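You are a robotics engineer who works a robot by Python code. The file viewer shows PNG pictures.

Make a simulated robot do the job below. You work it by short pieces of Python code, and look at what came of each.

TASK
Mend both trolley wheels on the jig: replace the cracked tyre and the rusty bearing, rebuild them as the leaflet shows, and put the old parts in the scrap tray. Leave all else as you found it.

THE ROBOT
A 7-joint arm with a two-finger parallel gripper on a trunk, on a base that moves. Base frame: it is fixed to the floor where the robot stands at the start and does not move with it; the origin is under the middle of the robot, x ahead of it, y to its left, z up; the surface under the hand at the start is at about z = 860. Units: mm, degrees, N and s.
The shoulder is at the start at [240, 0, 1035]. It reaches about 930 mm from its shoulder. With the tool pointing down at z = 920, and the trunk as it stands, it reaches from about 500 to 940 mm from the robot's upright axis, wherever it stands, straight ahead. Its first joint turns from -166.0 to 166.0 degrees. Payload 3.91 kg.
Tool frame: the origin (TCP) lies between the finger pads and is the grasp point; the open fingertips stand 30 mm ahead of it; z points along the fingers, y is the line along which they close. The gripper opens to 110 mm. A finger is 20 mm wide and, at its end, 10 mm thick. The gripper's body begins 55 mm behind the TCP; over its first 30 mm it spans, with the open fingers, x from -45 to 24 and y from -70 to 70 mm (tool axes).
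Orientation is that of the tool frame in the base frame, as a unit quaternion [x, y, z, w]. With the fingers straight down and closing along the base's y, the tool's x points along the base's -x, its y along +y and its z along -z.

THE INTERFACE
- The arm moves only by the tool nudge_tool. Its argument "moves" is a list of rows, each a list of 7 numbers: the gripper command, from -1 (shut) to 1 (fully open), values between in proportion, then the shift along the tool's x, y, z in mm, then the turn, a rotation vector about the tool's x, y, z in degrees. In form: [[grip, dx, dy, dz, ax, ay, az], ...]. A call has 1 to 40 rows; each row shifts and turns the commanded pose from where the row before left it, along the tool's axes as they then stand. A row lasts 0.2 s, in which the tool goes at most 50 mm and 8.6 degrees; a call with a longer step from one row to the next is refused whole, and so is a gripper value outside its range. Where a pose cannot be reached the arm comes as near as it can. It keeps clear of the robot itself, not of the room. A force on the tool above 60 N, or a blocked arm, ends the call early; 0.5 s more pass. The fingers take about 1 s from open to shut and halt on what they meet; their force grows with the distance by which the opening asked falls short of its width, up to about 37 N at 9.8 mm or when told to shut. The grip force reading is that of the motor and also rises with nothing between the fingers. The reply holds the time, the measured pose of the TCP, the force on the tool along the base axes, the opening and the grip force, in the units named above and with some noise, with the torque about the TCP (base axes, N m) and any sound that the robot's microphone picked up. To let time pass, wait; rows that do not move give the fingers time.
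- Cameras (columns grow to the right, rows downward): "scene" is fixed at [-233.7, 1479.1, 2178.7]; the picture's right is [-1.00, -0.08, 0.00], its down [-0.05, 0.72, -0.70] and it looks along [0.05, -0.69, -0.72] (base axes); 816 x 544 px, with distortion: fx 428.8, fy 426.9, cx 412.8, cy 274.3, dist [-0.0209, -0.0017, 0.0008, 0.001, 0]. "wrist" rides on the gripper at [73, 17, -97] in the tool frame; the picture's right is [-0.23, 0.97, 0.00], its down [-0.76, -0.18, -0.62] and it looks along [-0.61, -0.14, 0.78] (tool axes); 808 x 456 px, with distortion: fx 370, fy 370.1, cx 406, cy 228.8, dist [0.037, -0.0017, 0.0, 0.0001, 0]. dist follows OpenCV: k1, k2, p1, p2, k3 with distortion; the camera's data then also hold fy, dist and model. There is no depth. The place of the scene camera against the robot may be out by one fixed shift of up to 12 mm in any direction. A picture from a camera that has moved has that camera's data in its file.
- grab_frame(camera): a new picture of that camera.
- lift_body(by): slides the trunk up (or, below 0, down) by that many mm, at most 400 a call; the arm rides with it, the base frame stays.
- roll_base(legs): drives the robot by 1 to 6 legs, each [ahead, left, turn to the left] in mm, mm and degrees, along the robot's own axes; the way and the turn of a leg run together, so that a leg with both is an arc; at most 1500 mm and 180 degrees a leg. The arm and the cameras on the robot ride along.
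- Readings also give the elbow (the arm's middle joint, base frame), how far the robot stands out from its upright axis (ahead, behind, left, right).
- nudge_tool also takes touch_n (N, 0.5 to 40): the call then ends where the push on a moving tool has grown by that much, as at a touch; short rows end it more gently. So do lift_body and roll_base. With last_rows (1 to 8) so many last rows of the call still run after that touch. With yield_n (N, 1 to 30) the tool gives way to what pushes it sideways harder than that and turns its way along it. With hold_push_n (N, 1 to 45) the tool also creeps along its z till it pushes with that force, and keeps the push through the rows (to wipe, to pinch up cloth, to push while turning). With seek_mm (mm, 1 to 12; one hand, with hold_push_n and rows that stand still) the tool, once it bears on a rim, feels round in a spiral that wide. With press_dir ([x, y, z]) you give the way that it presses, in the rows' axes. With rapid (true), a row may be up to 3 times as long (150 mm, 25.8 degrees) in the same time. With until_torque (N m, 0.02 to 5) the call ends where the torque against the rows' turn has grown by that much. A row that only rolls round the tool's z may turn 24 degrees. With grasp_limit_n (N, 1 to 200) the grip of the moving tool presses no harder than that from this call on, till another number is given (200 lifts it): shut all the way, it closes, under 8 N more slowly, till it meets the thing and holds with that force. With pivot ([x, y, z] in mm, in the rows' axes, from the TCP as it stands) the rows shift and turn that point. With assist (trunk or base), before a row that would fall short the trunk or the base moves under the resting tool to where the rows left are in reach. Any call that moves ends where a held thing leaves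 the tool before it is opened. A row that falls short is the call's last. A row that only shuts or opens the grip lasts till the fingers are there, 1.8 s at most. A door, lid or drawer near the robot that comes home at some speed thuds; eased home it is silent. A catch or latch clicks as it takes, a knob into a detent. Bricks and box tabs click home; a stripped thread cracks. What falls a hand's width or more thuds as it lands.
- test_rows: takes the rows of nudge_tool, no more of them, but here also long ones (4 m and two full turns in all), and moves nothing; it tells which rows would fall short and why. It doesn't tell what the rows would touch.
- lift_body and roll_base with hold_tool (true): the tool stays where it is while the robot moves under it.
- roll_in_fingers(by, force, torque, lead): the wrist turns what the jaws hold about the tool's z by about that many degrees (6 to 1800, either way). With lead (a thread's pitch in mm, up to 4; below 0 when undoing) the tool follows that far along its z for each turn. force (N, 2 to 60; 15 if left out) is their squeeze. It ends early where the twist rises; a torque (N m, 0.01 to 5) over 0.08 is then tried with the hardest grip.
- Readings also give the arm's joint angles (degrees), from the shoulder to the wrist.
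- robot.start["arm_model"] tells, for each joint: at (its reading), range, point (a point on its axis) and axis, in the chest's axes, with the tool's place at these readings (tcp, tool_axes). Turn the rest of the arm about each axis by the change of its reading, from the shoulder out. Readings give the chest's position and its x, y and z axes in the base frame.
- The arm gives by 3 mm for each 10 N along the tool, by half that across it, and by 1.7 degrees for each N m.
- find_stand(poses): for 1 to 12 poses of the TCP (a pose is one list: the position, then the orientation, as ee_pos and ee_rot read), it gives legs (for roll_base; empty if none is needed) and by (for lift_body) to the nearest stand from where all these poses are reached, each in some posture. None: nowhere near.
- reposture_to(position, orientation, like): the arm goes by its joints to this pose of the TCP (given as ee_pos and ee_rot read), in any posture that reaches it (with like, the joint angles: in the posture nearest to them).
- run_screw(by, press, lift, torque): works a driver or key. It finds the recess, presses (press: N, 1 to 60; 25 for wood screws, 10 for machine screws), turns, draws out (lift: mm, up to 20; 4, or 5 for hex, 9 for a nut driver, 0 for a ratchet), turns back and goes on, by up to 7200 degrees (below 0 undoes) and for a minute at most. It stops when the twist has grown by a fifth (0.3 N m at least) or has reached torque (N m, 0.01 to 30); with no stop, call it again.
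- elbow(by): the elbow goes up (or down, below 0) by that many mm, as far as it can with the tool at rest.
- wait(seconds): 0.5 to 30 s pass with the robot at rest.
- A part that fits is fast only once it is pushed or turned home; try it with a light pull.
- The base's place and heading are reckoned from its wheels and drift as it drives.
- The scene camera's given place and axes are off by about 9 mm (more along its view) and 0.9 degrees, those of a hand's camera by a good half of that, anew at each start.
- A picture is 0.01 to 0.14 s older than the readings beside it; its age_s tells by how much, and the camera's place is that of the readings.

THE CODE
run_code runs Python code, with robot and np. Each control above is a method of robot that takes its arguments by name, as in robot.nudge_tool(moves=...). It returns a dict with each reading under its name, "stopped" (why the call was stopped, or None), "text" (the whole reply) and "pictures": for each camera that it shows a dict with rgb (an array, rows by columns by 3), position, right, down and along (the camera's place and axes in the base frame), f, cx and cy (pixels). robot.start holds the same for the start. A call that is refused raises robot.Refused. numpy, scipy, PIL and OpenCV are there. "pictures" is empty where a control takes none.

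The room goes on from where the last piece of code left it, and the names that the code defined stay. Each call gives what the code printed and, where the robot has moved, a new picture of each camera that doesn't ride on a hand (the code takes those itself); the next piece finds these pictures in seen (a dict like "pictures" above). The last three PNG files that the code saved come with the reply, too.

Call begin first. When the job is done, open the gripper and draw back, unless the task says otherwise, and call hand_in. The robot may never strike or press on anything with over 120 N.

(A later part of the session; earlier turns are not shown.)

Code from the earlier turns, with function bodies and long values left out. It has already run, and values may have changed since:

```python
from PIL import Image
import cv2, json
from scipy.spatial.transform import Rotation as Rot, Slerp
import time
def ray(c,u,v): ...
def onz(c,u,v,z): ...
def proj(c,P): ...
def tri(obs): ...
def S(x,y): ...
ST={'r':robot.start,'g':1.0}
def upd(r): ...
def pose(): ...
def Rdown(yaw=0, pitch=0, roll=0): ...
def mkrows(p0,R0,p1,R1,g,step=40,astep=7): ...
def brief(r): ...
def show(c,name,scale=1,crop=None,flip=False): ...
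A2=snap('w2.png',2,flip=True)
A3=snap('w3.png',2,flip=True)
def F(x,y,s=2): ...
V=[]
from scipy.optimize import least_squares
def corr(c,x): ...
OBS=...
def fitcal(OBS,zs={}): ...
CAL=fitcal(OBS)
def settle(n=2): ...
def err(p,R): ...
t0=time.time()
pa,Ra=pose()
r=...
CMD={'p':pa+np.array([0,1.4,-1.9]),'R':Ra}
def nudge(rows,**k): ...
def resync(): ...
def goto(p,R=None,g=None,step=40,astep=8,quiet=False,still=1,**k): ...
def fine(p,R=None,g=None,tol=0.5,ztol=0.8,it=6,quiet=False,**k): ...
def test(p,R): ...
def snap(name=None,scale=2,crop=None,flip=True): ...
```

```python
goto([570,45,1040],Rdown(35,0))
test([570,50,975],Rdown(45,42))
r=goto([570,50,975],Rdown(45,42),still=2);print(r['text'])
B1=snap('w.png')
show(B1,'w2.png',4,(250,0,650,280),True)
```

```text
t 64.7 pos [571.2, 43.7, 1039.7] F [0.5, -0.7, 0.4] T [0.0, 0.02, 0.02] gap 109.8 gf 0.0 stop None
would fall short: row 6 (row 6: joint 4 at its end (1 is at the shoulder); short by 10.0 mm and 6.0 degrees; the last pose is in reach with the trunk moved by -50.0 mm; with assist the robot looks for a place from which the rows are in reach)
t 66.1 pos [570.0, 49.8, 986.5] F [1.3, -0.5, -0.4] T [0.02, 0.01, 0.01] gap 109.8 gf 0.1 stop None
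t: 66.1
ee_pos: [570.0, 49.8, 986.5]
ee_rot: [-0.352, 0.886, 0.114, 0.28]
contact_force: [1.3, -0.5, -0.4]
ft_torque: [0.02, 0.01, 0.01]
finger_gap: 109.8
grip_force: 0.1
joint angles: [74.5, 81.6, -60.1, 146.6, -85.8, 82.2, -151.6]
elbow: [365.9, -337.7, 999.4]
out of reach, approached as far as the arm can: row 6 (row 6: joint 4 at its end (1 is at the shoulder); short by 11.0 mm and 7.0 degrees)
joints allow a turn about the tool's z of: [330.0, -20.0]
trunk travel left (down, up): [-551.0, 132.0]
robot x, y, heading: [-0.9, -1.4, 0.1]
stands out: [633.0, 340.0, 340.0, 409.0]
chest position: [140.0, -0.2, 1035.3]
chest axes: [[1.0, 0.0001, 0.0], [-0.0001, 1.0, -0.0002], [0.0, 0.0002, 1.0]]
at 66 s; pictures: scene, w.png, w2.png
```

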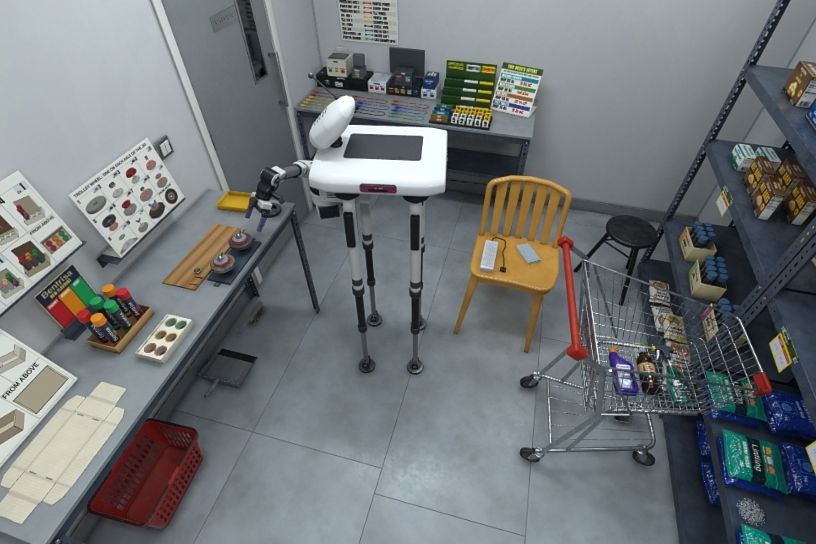

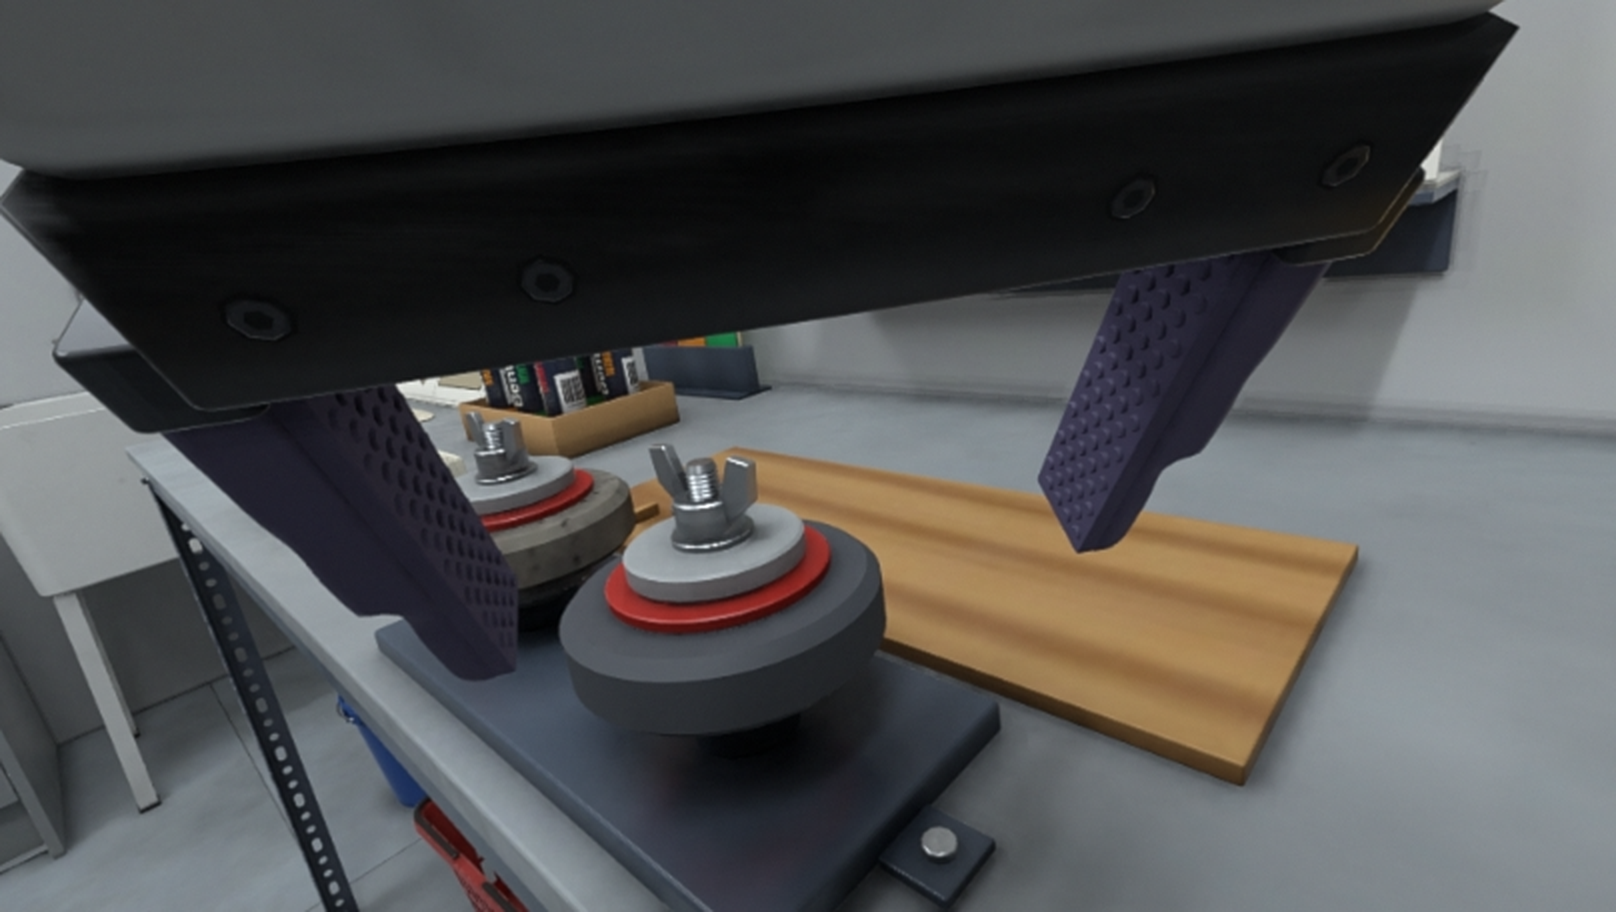

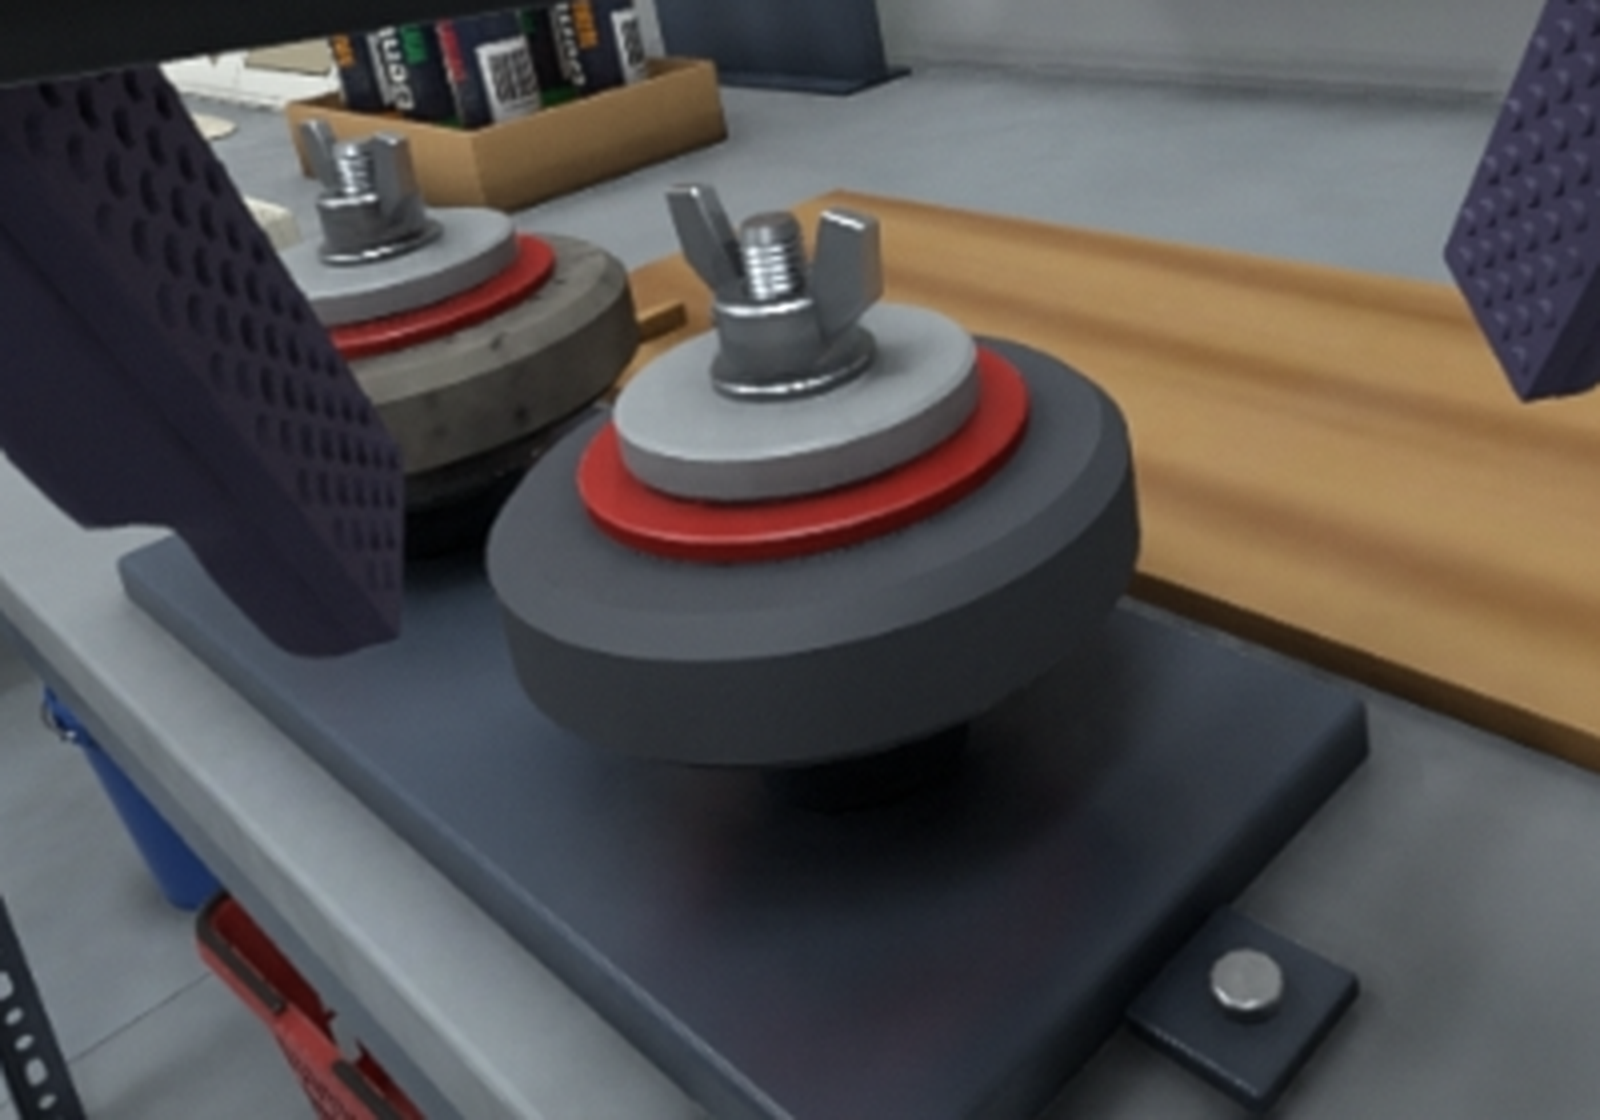

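```python
def C4(x,y,crop=(250,0,650,280),s=4): return (crop[2]-0.5-(x+.5)/s,crop[3]-0.5-(y+.5)/s)
resync()
goto([620,100,1060],Rdown(10,0),still=2);print(err([620,100,1060],Rdown(10,0)))
resync()
def raw(c):
    return c
sA_obs=[(corr(c,CAL),u,v) for c,u,v in OBS['sA']]+[(B1,*C4(771,221))]
print(tri(sA_obs))
sB_obs=[(corr(c,CAL),u,v) for c,u,v in OBS['sB']]+[(B1,*C4(350,147))]
print(tri(sB_obs))
SA=tri(sA_obs)[0];SB=tri(sB_obs)[0]
def fitcirc(c,pts,ctr=None,z=None,r=None,x0=(640,130,930,20)):
    x0=np.array(x0,float)
    if ctr is not None:x0[:2]=ctr[:2]
    if z is not None:x0[2]=z
    if r is not None:x0[3]=r
    free=[i for i,f in enumerate([ctr is None,ctr is None,z is None,r is None]) if f]
    def res(y):
        x=x0.copy();x[free]=y
        return [np.linalg.norm(onz(c,u,v,x[2])[:2]-x[:2])-x[3] for u,v in pts]
    so=least_squares(res,x0[free]);x=x0.copy();x[free]=so.x
    return x,so.fun
for n,pts in dict(guardtop=[(614,412),(700,461),(850,445),(977,350),(920,306)],redtop=[(578,470),(700,540),(880,515),(1028,395)],tyre=[(490,580),(700,660),(950,610),(1130,450)],washer=[(715,375),(790,388),(874,342)],nut=[(716,305),(775,315),(820,302)]).items():
    print(n,*fitcirc(B1,[C4(*q) for q in pts],ctr=SA))
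for n,pts,rr in [('gb',[(720,500),(870,478)],27.5),('rb',[(720,560),(900,530)],35),('tb',[(700,765),(950,715)],50),('wb',[(790,398)],12)]:
    print(n,*fitcirc(B1,[C4(*q) for q in pts],ctr=SA,r=rr))
A2c,A3c=corr(A2,CAL),corr(A3,CAL);Vc=[corr(v,CAL) for v in V]
print(tri([(B1,*C4(690,188)),(A3c,*F(702,616)),(Vc[2],*F(702,484)),(Vc[0],*F(897,779))]))
print(tri([(B1,*C4(850,214)),(A3c,*F(835,587)),(Vc[2],*F(627,421)),(Vc[1],*F(876,382))]))
print(tri([(A2c,*F(716,622)),(A3c,*F(133,741)),(Vc[0],*F(555,468)),(Vc[2],*F(1102,810))]))
print(tri([(A2c,*F(847,593)),(A3c,*F(303,703)),(Vc[0],*F(629,535)),(Vc[2],*F(968,702)),(Vc[1],*F(783,798))]))
```

```text
t 68.0 pos [622.2, 99.6, 1058.0] F [0.2, 0.6, 0.0] T [-0.01, 0.02, 0.01] gap 109.8 gf 0.1 stop None
(array([-2.2,  0.4,  2. ]), array([ 0.26, -0.32,  0.02]))
(array([627.98, 128.44, 962.09]), [array([0.5, 0.1]), array([1.4, 1.8]), array([1.1, 0. ]), array([-0.7, -3.4]), array([-0.8,  1.7]), array([ 2.4, -1.4]), array([ 3.9, -1.4])])
(array([653.99, 268.74, 962.52]), [array([1.1, 1.8]), array([-0.7,  0.1]), array([ 0.3, -2.4]), array([-1.2,  0. ]), array([ 1.1, -2.5]), array([1.4, 1. ])])
guardtop [627.98 128.44 938.03  28.54] [-2.82 -1.    1.42  1.34  1.06]
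redtop [627.98 128.44 929.37  34.52] [-1.61 -1.13  0.65  2.09]
tyre [627.98 128.44 921.58  49.55] [-1.65 -0.72  0.61  1.76]
washer [627.98 128.44 925.47  34.29] [  4.2  -10.38   6.18]
nut [627.98 128.44 944.32  14.86] [ 6.57 -5.39 -1.17]
gb [627.98 128.44 931.49  27.5 ] [-0.99  0.93]
rb [627.98 128.44 926.65  35.  ] [-1.07  1.05]
tb [627.98 128.44 906.88  50.  ] [-0.04  0.04]
wb [627.98 128.44 928.8   12.  ] [0.]
(array([631.87, 147.55, 965.43]), [array([ 3.3, -0.6]), array([1.6, 1.6]), array([ 2.5, -0.8]), array([-0.8, -2.8])])
(array([624.26, 109.08, 965.42]), [array([ 3.1, -1.9]), array([1.1, 0.6]), array([ 2.7, -0.5]), array([-0.8,  1. ])])
(array([656.51, 287.31, 966.49]), [array([0.6, 1.9]), array([0.3, 0.3]), array([ 1.7, -1.6]), array([ 0.9, -0.2])])
(array([650.09, 250.11, 965.88]), [array([1.1, 1.7]), array([1.3, 0.4]), array([ 0.8, -1.9]), array([ 0.9, -0.6]), array([-1.6,  0.3])])
at 68 s; pictures: scene
```

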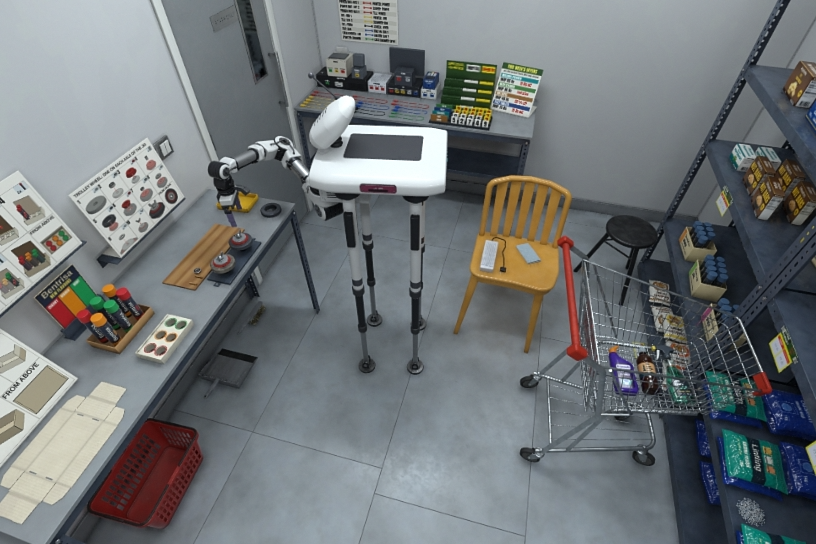

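```python
from scipy.ndimage import map_coordinates, gaussian_filter, gaussian_filter1d
def circ(x,th): return np.stack([x[0]+x[3]*np.cos(th),x[1]+x[3]*np.sin(th),np.full(len(th),x[2])],1)
def backz(c,uv,z):
    K=np.array([[c['f'],0,c['cx']],[0,c['fy'],c['cy']],[0,0,1]])
    p=cv2.undistortPoints(np.array(uv,float).reshape(-1,1,2),K,np.array(c['dist'],float))[:,0]
    d=p[:,:1]*c['right']+p[:,1:]*c['down']+c['along']
    return c['position']+d*((z-c['position'][2])/d[:,2:3])
def edges(c,x,w=2.0,chan='rgb',sign=0,th=None,thr=3):
    if th is None: th=np.radians(np.arange(0,360,4))
    im=c['rgb'].astype(float)
    if chan=='red': ims=[im[...,0]-(im[...,1]+im[...,2])/2]
    elif chan=='gray': ims=[im.mean(2)]
    else: ims=[im[...,i] for i in range(3)]
    dr=np.arange(-w,w+1e-6,0.1)
    P=np.concatenate([circ([x[0],x[1],x[2],x[3]+d],th) for d in dr]);uv=proj(c,P)
    prof=[map_coordinates(a,[uv[:,1],uv[:,0]],order=1,mode='nearest').reshape(len(dr),len(th)) for a in ims]
    G=[gaussian_filter1d(a,2.5,axis=0,order=1)*10 for a in prof]
    g=np.sqrt(sum(a*a for a in G)/len(G)) if sign==0 else sign*sum(G)/len(G)
    k=g.argmax(0);uv=uv.reshape(len(dr),len(th),2)[k,np.arange(len(th))]
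    ok=(k>1)&(k<len(dr)-2)&(g.max(0)>thr)&(uv[:,0]>2)&(uv[:,0]<805)&(uv[:,1]>2)&(uv[:,1]<453)
    return uv[ok]
def efit(c,x,free=(0,1,3),ws=(3,1.5,1.0),**k):
    x=np.array(x,float);free=list(free)
    for w in ws:
        uv=edges(c,x,w,**k)
        def res(y):
            q=x.copy();q[free]=y
            return np.linalg.norm(backz(c,uv,q[2])[:,:2]-q[:2],axis=1)-q[3]
        so=least_squares(res,x[free],loss='cauchy',f_scale=0.2);x[free]=so.x
    return x,len(uv),float(np.median(abs(so.fun))),uv
def overlay(c,circs,name,ctr=None,half=(130,100),s=5,pts=[]):
    if ctr is None: ctr=proj(c,circs[0][:3])[0]
    u0=int(np.clip(ctr[0]-half[0],0,808-2*half[0]));v0=int(np.clip(ctr[1]-half[1],0,456-2*half[1]))
    im=cv2.resize(c['rgb'][v0:v0+2*half[1],u0:u0+2*half[0]],None,fx=s,fy=s,interpolation=cv2.INTER_CUBIC)
    cols=[(0,255,0),(255,255,0),(0,255,255),(255,0,255),(255,128,0),(0,0,255)]
    for i,x in enumerate(circs):
        for u,v in proj(c,circ(x,np.radians(np.arange(0,360,6)))): cv2.circle(im,(int((u-u0+.5)*s),int((v-v0+.5)*s)),1,cols[i%6],-1)
    for u,v in pts: cv2.circle(im,(int((u-u0+.5)*s),int((v-v0+.5)*s)),2,(255,0,0),-1)
    im=im[::-1,::-1].copy()
    ST['crop']=((u0,v0,u0+2*half[0],v0+2*half[1]),s)
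    if name: Image.fromarray(im).save(name)
    return im
HB=[]
for yaw in (-11,-101,-191,-261):
    fine([SB[0],SB[1],1010],Rdown(yaw),g=1)
    c=snap();HB.append(c)
    a=efit(c,[SB[0],SB[1],929.5,35],chan='red',sign=-1);print(yaw,a[:3])
    b=efit(c,[SB[0],SB[1],938,28],chan='gray',sign=-1);print(yaw,b[:3])
    overlay(c,[a[0],b[0]],'h%d.png'%len(HB))
print(ST['r']['text'])
```

```text
fine err [-0.01  1.64 -1.  ] [ 0.    0.   -0.09] t 72.9 pos [654.0, 267.1, 1011.0] F [0.6, 0.1, 0.2] T [0.02, 0.04, 0.01] gap 109.8 gf 0.0 stop None
-11 (array([654.47, 269.51, 929.5 ,  34.71]), 88, 0.09908022943898942)
-11 (array([654.56, 269.48, 938.  ,  27.7 ]), 89, 0.08376080073039205)
fine err [ 0.29 -0.56  0.3 ] [-0.15  0.18 -0.13] t 78.8 pos [653.7, 269.3, 1009.7] F [-0.1, -0.1, -0.8] T [-0.01, 0.03, -0.01] gap 109.8 gf 0.0 stop None
-101 (array([654.55, 269.39, 929.5 ,  34.8 ]), 88, 0.013657302000524396)
-101 (array([654.56, 269.37, 938.  ,  27.67]), 88, 0.08933570322433049)
fine err [-0.31  0.54 -1.4 ] [-0.01 -0.11  0.14] t 85.7 pos [654.3, 268.2, 1011.4] F [0.8, -0.3, 0.5] T [0.02, 0.01, 0.0] gap 109.8 gf 0.1 stop None
-191 (array([654.  , 269.92, 929.5 ,  34.55]), 88, 0.026163988048988784)
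-191 (array([654.04, 270.01, 938.  ,  27.53]), 86, 0.06669385377978543)
fine err [0.79 1.04 0.3 ] [ 0.    0.   -0.08] t 91.2 pos [653.2, 267.7, 1009.7] F [-0.7, 0.2, -1.2] T [0.0, 0.01, -0.05] gap 109.8 gf 0.0 stop None
-261 (array([654.2 , 270.3 , 929.5 ,  34.78]), 88, 0.08150774289114082)
-261 (array([654.26, 270.33, 938.  ,  27.72]), 88, 0.09771611902663757)
t: 91.2
ee_pos: [653.2, 267.7, 1009.7]
ee_rot: [0.761, -0.649, 0.0, 0.0]
contact_force: [-0.7, 0.2, -1.2]
ft_torque: [0.0, 0.01, -0.05]
finger_gap: 109.8
grip_force: 0.0
joint angles: [20.3, 115.2, -84.6, 98.3, -64.3, 91.3, 160.3]
elbow: [556.5, -80.8, 1193.3]
joints allow a turn about the tool's z of: [10.0, -340.0]
trunk travel left (down, up): [-551.0, 132.0]
robot x, y, heading: [-0.9, -1.4, 0.1]
stands out: [724.0, 340.0, 340.0, 340.0]
chest position: [140.6, -0.9, 1035.3]
chest axes: [[1.0, 0.0, 0.0], [0.0, 1.0, 0.0001], [0.0, -0.0001, 1.0]]
at 91 s; pictures: scene, h2.png, h3.png, h4.png
```

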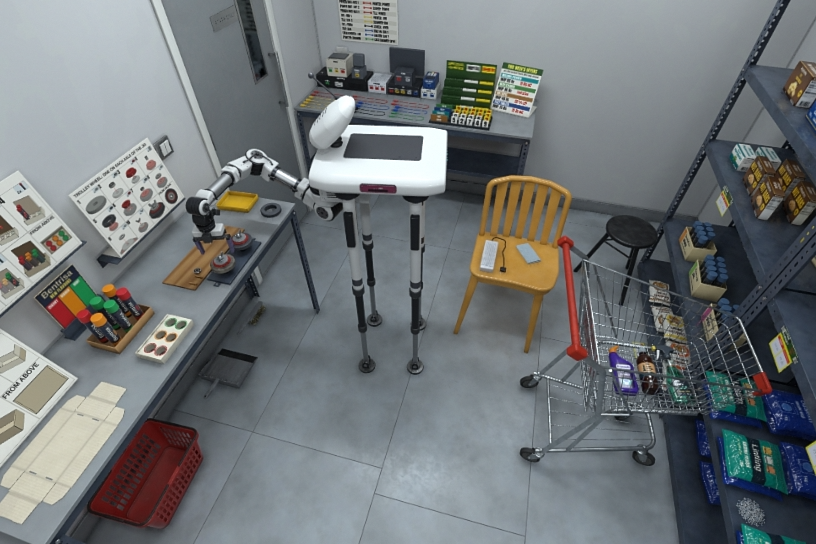

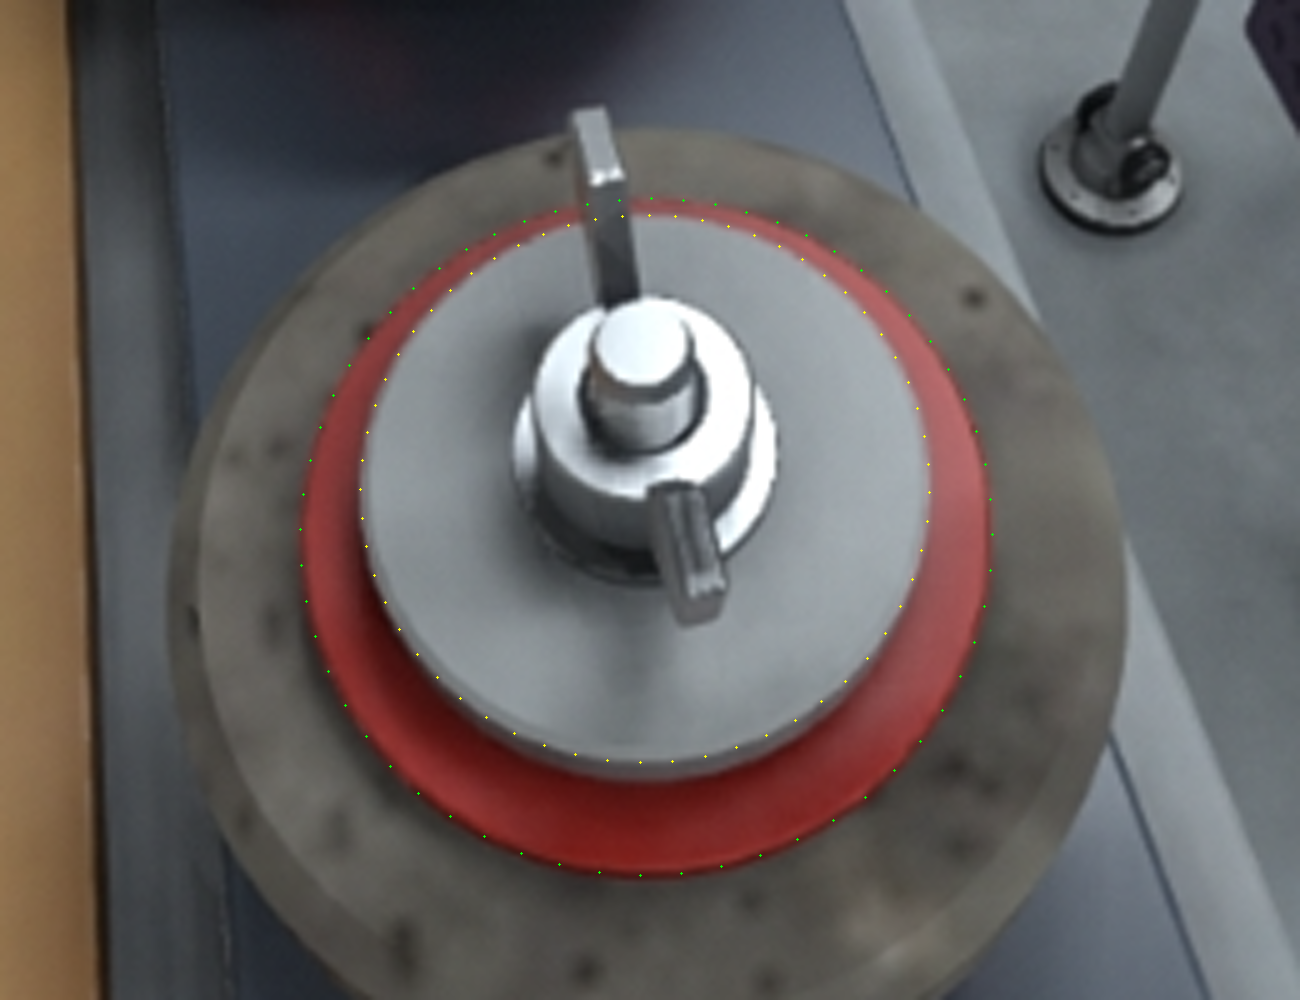

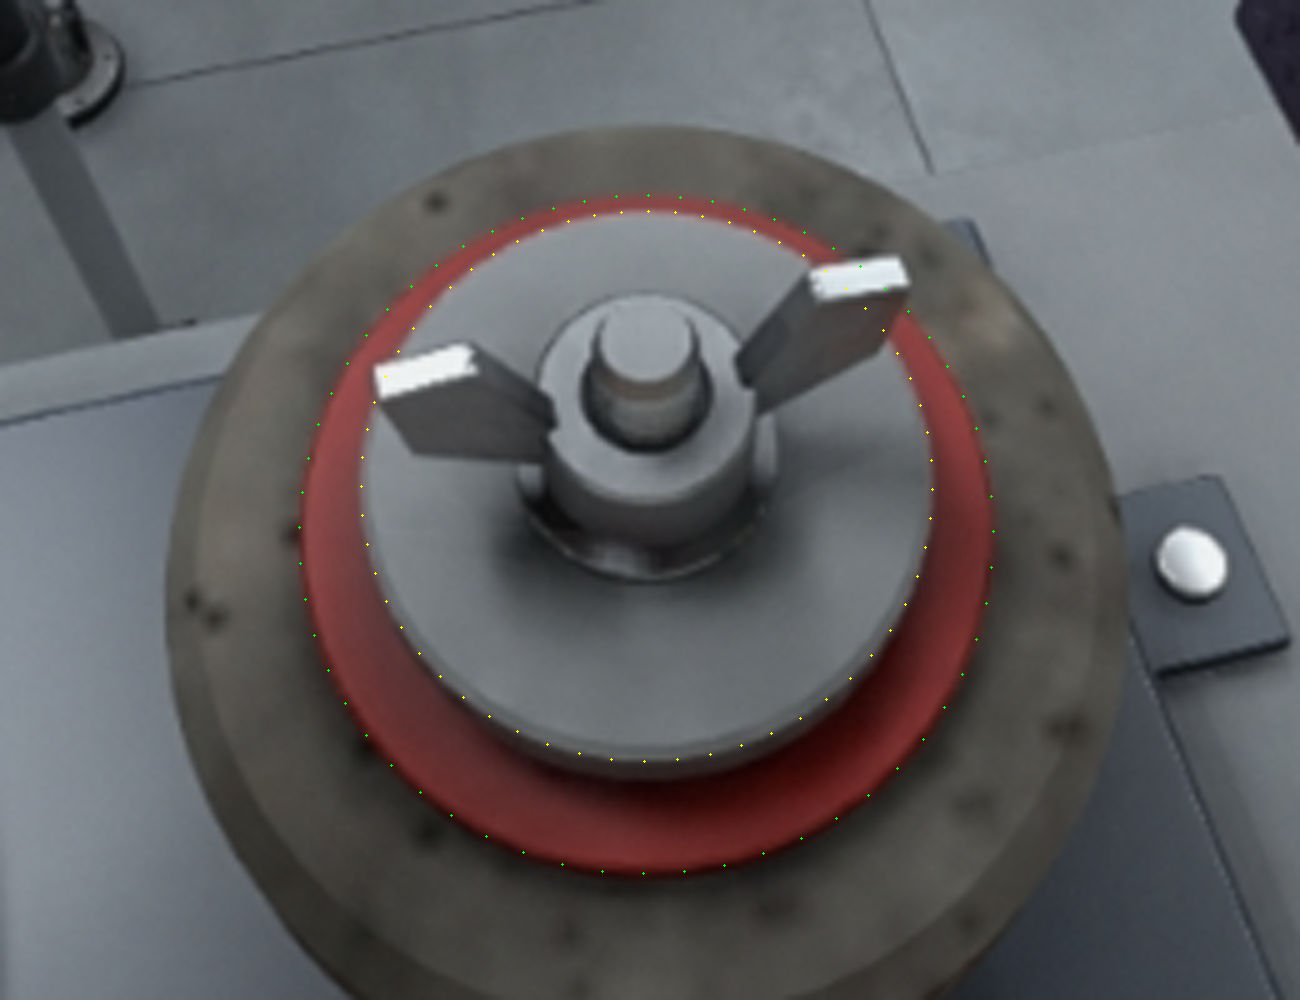

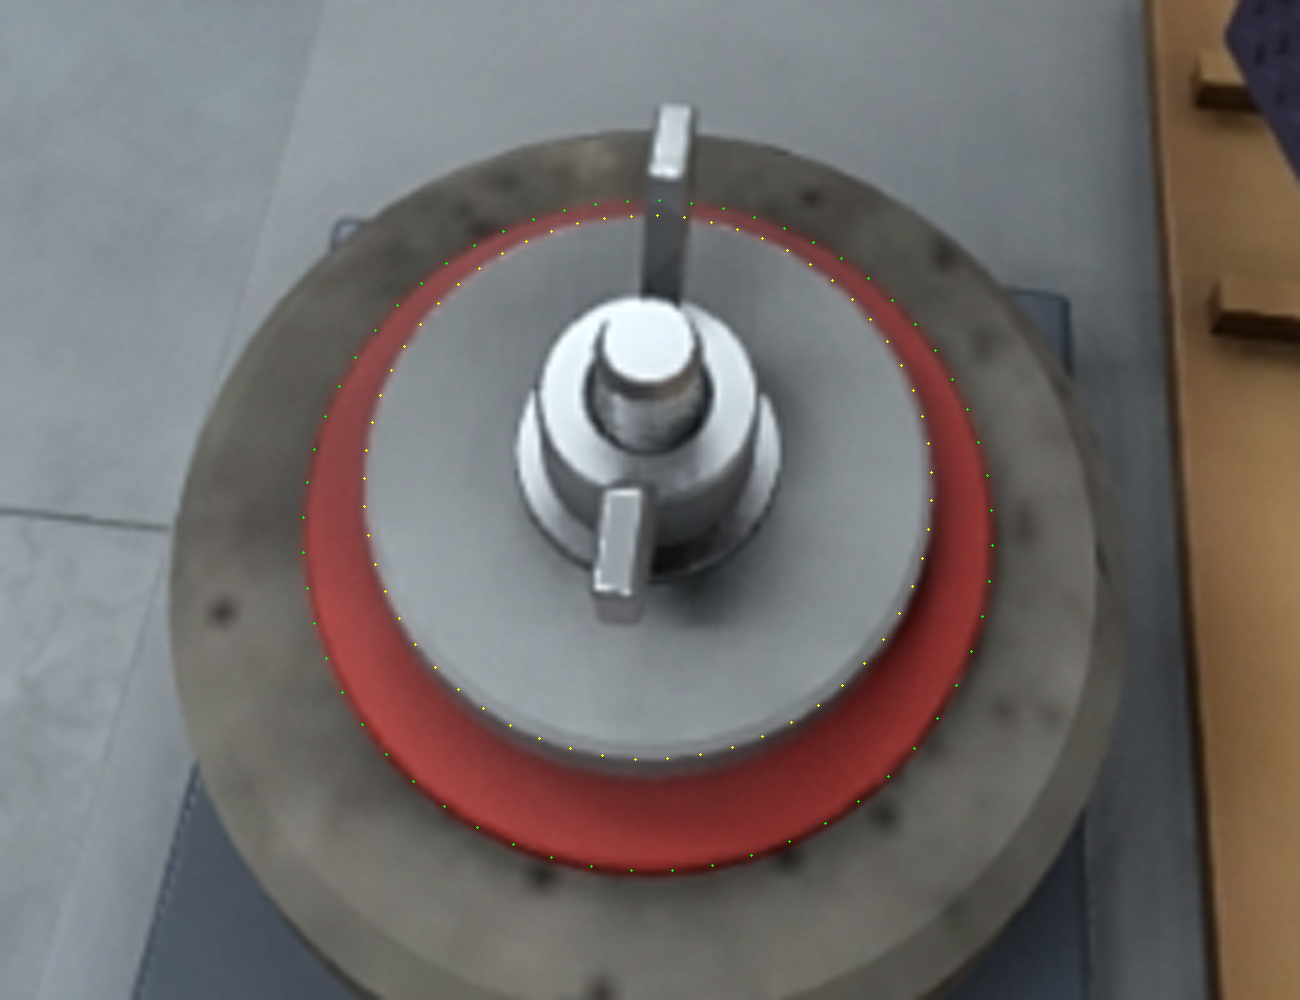

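```python
SB=np.array([654.3,269.7,962.3])
def G(gap): return float(np.clip(gap/110*2-1,-1,1))
def grip(g,**k):
    r=nudge([[g,0,0,0,0,0,0]],**k); r=settle(2); return r
goto([SB[0],SB[1],1010],Rdown(-100),g=G(50))
fine([SB[0],SB[1],974],Rdown(-100),step=10)
c=snap();overlay(c,[[SB[0],SB[1],938,27.7]],'h1.png')
r=grip(-1);print(r['text'])
c=snap();overlay(c,[[SB[0],SB[1],938,27.7]],'h2.png')
```

```text
t 96.0 pos [654.3, 268.3, 1010.0] F [0.6, 0.3, 1.2] T [-0.04, 0.02, -0.02] gap 49.4 gf 0.0 stop None
fine err [-0.4  0.3 -0.6] [ 0.15 -0.18 -0.02] t 100.4 pos [654.7, 269.4, 974.6] F [0.2, -0.2, 0.2] T [0.0, -0.01, 0.04] gap 49.4 gf 0.1 stop None
t: 102.1
ee_pos: [654.7, 269.9, 974.1]
ee_rot: [0.767, 0.642, -0.002, 0.001]
contact_force: [2.5, -0.2, -0.3]
mean force: [2.88, -0.25, -0.17]
ft_torque: [0.0, -0.04, 0.02]
finger_gap: 20.0
grip_force: 37.0
joint angles: [18.8, 102.6, -79.2, 100.4, -75.6, 98.1, 3.9]
elbow: [583.7, -80.5, 1119.1]
joints allow a turn about the tool's z of: [170.0, -170.0]
trunk travel left (down, up): [-551.0, 132.0]
robot x, y, heading: [-0.9, -1.4, 0.1]
stands out: [714.0, 340.0, 366.0, 340.0]
chest position: [140.0, 0.9, 1037.1]
chest axes: [[1.0, 0.0, -0.0002], [0.0, 1.0, 0.0], [0.0002, 0.0, 1.0]]
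at 102 s; pictures: scene, h1.png, h2.png
```

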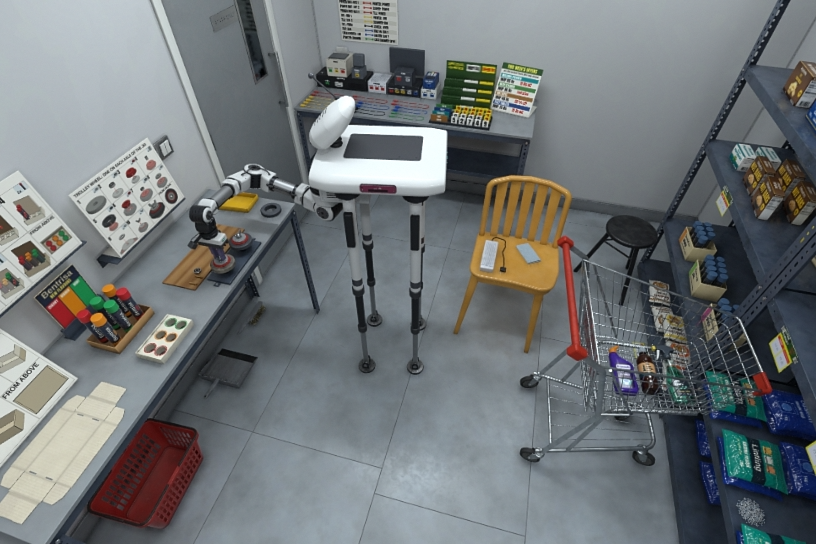

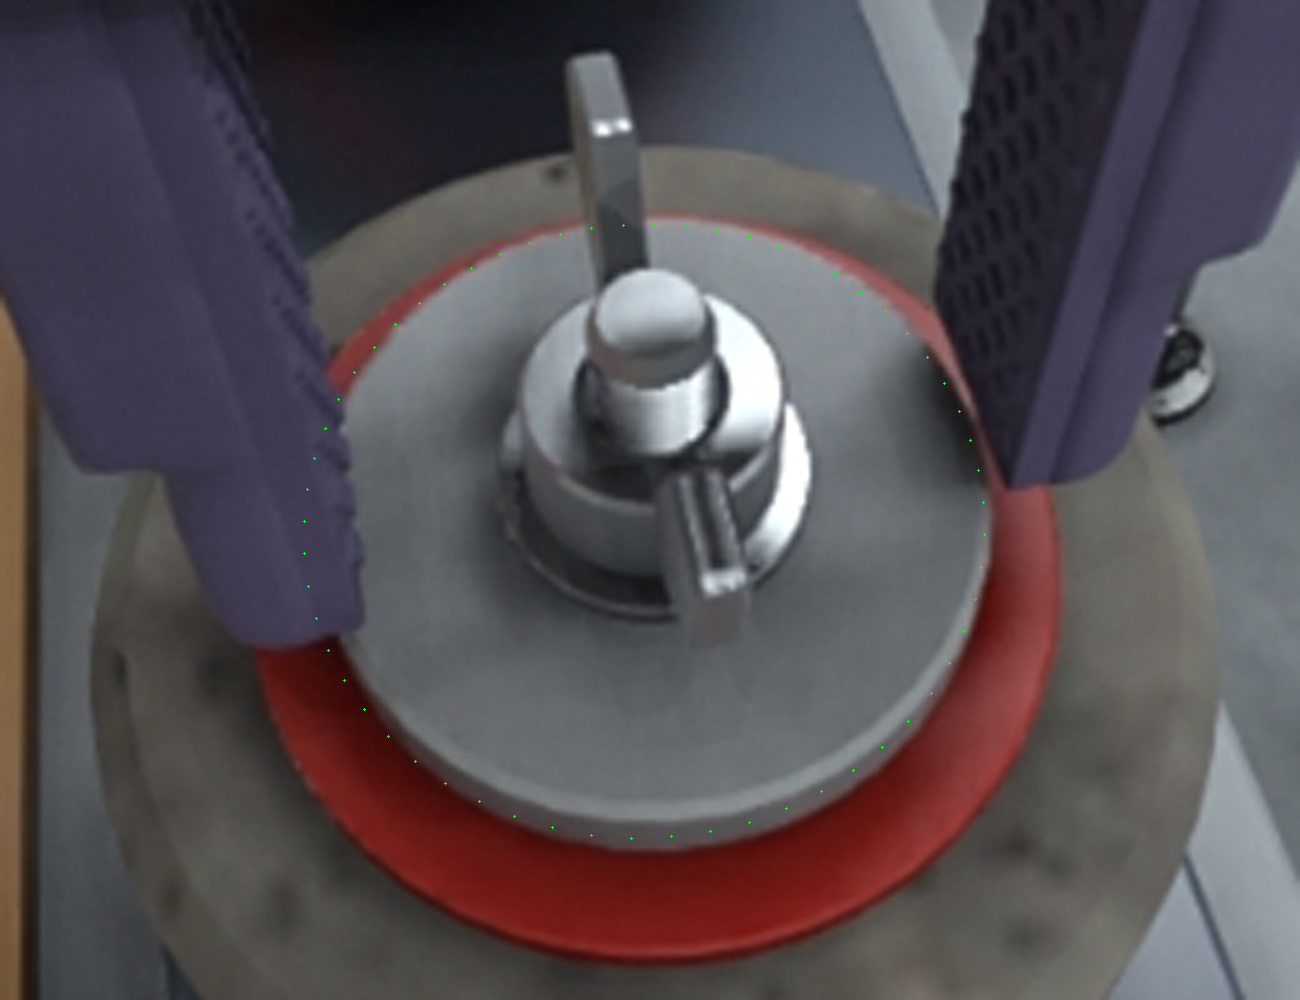

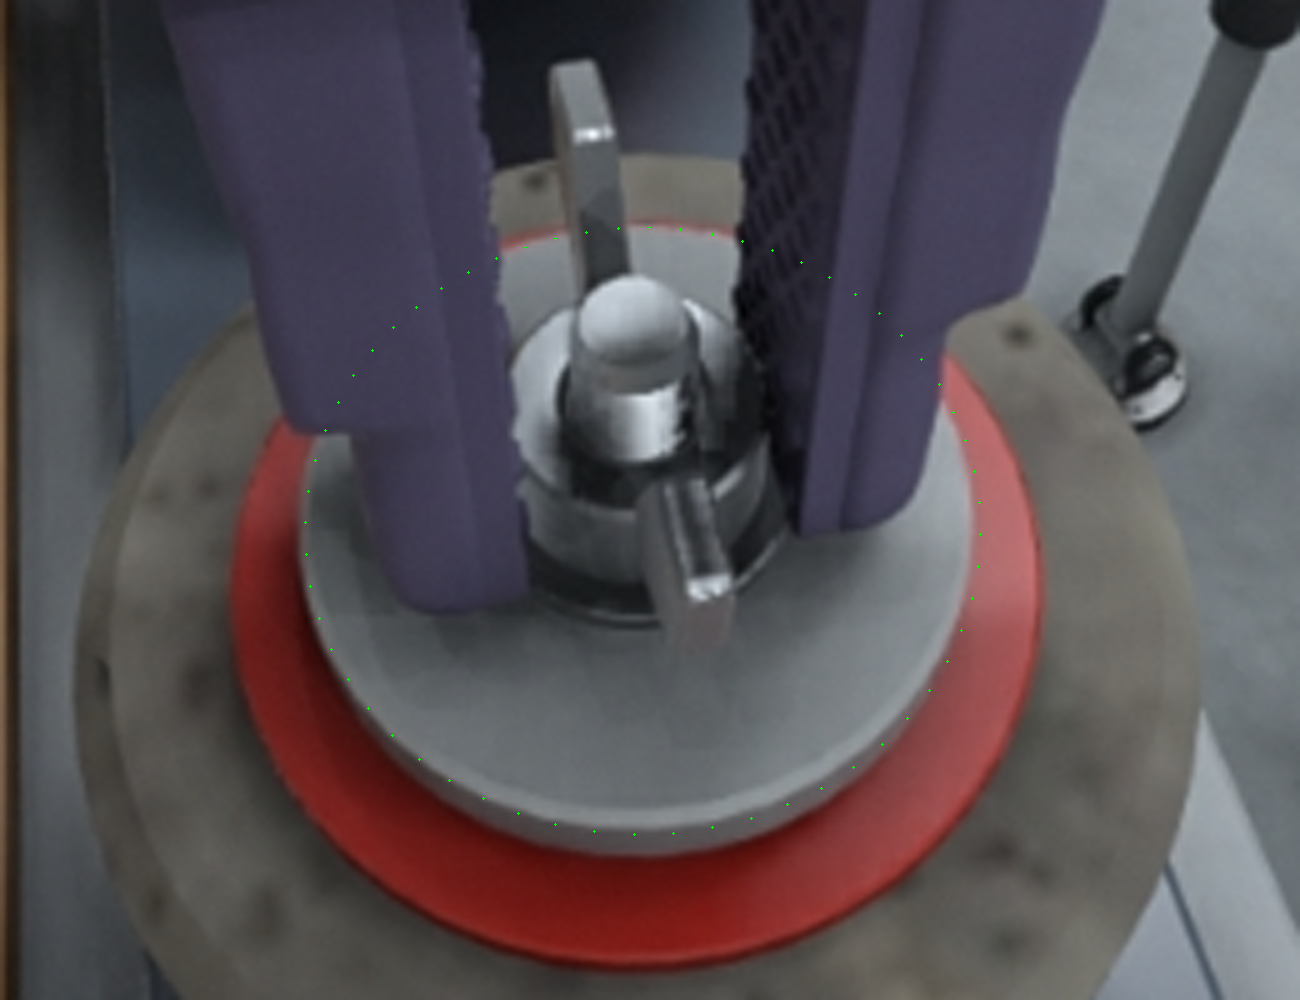

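```python
def yaw_now():
    R=pose()[1];x=R.apply([-1,0,0]);return np.degrees(np.arctan2(x[1],x[0]))
for d in [1,1,1,1,2,2,2,5,5,10,10]:
    r=nudge([[-1,0,0,0,0,0,-d],[-1,0,0,0,0,0,0]])
    print(round(yaw_now(),1),end=' ');brief(r)
    if abs(r['ft_torque'][2])>1.2:break
c=snap();overlay(c,[[SB[0],SB[1],938,27.7]],'h2.png')
```

```text
-99.5 t 102.6 pos [654.7, 270.0, 974.1] F [2.3, -1.9, -0.6] T [-0.05, -0.05, -0.22] gap 20.0 gf 36.2 stop None
-98.4 t 103.1 pos [654.7, 270.2, 974.1] F [2.3, -2.2, -0.5] T [-0.01, -0.04, -0.18] gap 20.0 gf 37.1 stop None
-97.4 t 103.6 pos [654.7, 270.0, 974.2] F [3.1, -2.6, 0.3] T [-0.06, -0.03, -0.13] gap 20.0 gf 36.9 stop None
-96.5 t 104.1 pos [654.6, 270.0, 974.2] F [3.3, -0.7, 0.2] T [-0.01, -0.04, -0.16] gap 19.6 gf 36.7 stop None
-94.3 t 104.6 pos [654.8, 270.3, 974.1] F [2.7, -1.5, 0.7] T [-0.01, -0.08, -0.11] gap 19.6 gf 37.4 stop None
-92.3 t 105.3 pos [654.6, 270.0, 974.1] F [2.0, -1.7, 0.9] T [-0.01, 0.0, -0.08] gap 19.5 gf 37.4 stop None
-90.2 t 105.8 pos [654.6, 269.8, 974.1] F [3.5, -1.0, 0.9] T [0.01, -0.08, -0.05] gap 19.6 gf 37.1 stop None
-85.1 t 106.5 pos [654.5, 270.1, 974.1] F [3.8, -0.7, 0.6] T [0.05, -0.06, 0.07] gap 19.2 gf 36.9 stop None
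-80.3 t 107.2 pos [654.0, 270.3, 973.7] F [4.1, 0.6, 1.1] T [0.04, -0.05, -0.03] gap 18.4 gf 36.8 stop None
-70.3 t 107.8 pos [654.0, 270.0, 973.7] F [-0.1, 0.2, 1.2] T [0.02, -0.05, -0.3] gap 18.5 gf 37.5 stop None
-60.3 t 108.4 pos [653.9, 270.0, 973.7] F [0.1, -2.9, 0.5] T [0.05, -0.04, -0.2] gap 18.5 gf 37.2 stop None
at 108 s; pictures: scene, h2.png
```

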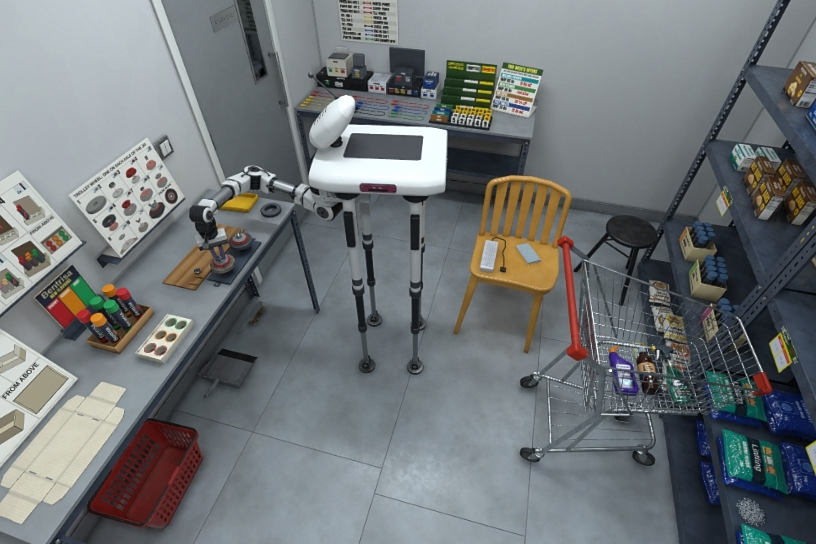

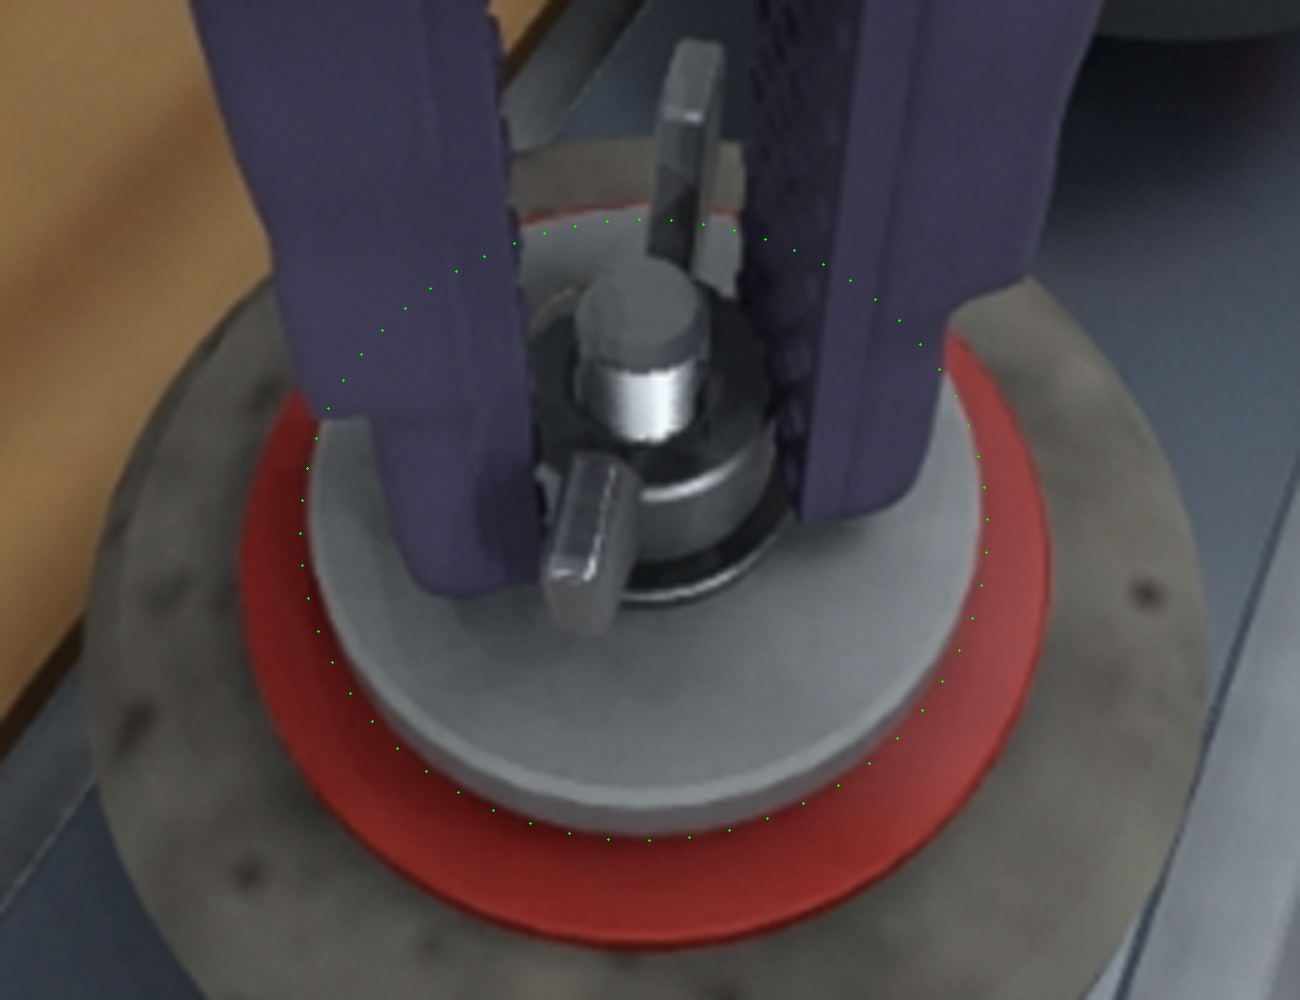

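```python
for d in [10,10,15,15,20,20,20]:
    r=nudge([[-1,0,0,-d/360*1.5,0,0,-d],[-1,0,0,0,0,0,0]])
    print(round(yaw_now(),1),end=' ');brief(r)
    if abs(r['ft_torque'][2])>1.2:break
print(r['text'])
c=snap();overlay(c,[[SB[0],SB[1],938,27.7]],'h2.png')
```

```text
-50.3 t 108.9 pos [653.7, 269.9, 973.8] F [-1.0, -3.8, 0.4] T [0.02, -0.02, -0.08] gap 18.5 gf 37.2 stop None
-40.0 t 109.5 pos [653.6, 269.8, 973.8] F [-0.8, -4.6, -0.3] T [0.05, -0.06, -0.02] gap 18.5 gf 36.7 stop None
-24.8 t 110.2 pos [653.8, 269.5, 974.3] F [-0.1, -5.4, 0.4] T [-0.12, 0.1, -0.04] gap 18.5 gf 36.7 stop None
-10.0 t 110.8 pos [653.7, 269.3, 974.3] F [-0.5, -5.8, 0.3] T [-0.16, -0.02, -0.02] gap 18.5 gf 37.2 stop None
10.0 t 111.3 pos [653.7, 269.0, 974.4] F [-0.6, -7.0, 0.5] T [-0.18, -0.02, -0.02] gap 18.5 gf 37.1 stop None
29.8 t 111.9 pos [654.2, 266.9, 975.0] F [-0.2, -5.8, 0.3] T [-0.22, 0.01, -0.04] gap 18.5 gf 36.2 stop None
50.1 t 112.6 pos [654.5, 266.7, 975.0] F [-0.6, -6.6, 2.9] T [-0.2, -0.1, 0.0] gap 18.5 gf 37.0 stop None
t: 112.6
ee_pos: [654.5, 266.7, 975.0]
ee_rot: [-0.423, 0.906, -0.001, -0.001]
contact_force: [-0.6, -6.6, 2.9]
ft_torque: [-0.2, -0.1, 0.0]
finger_gap: 18.5
grip_force: 37.0
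joint angles: [18.7, 101.8, -79.0, 100.5, -76.1, 98.6, -146.1]
elbow: [583.8, -81.2, 1117.6]
joints allow a turn about the tool's z of: [320.0, -20.0]
trunk travel left (down, up): [-551.0, 132.0]
robot x, y, heading: [-0.9, -1.4, 0.1]
stands out: [713.0, 340.0, 340.0, 340.0]
chest position: [140.5, -0.5, 1037.8]
chest axes: [[1.0, -0.0001, 0.0002], [0.0001, 1.0, 0.0005], [-0.0002, -0.0005, 1.0]]
at 113 s; pictures: scene, h2.png
```

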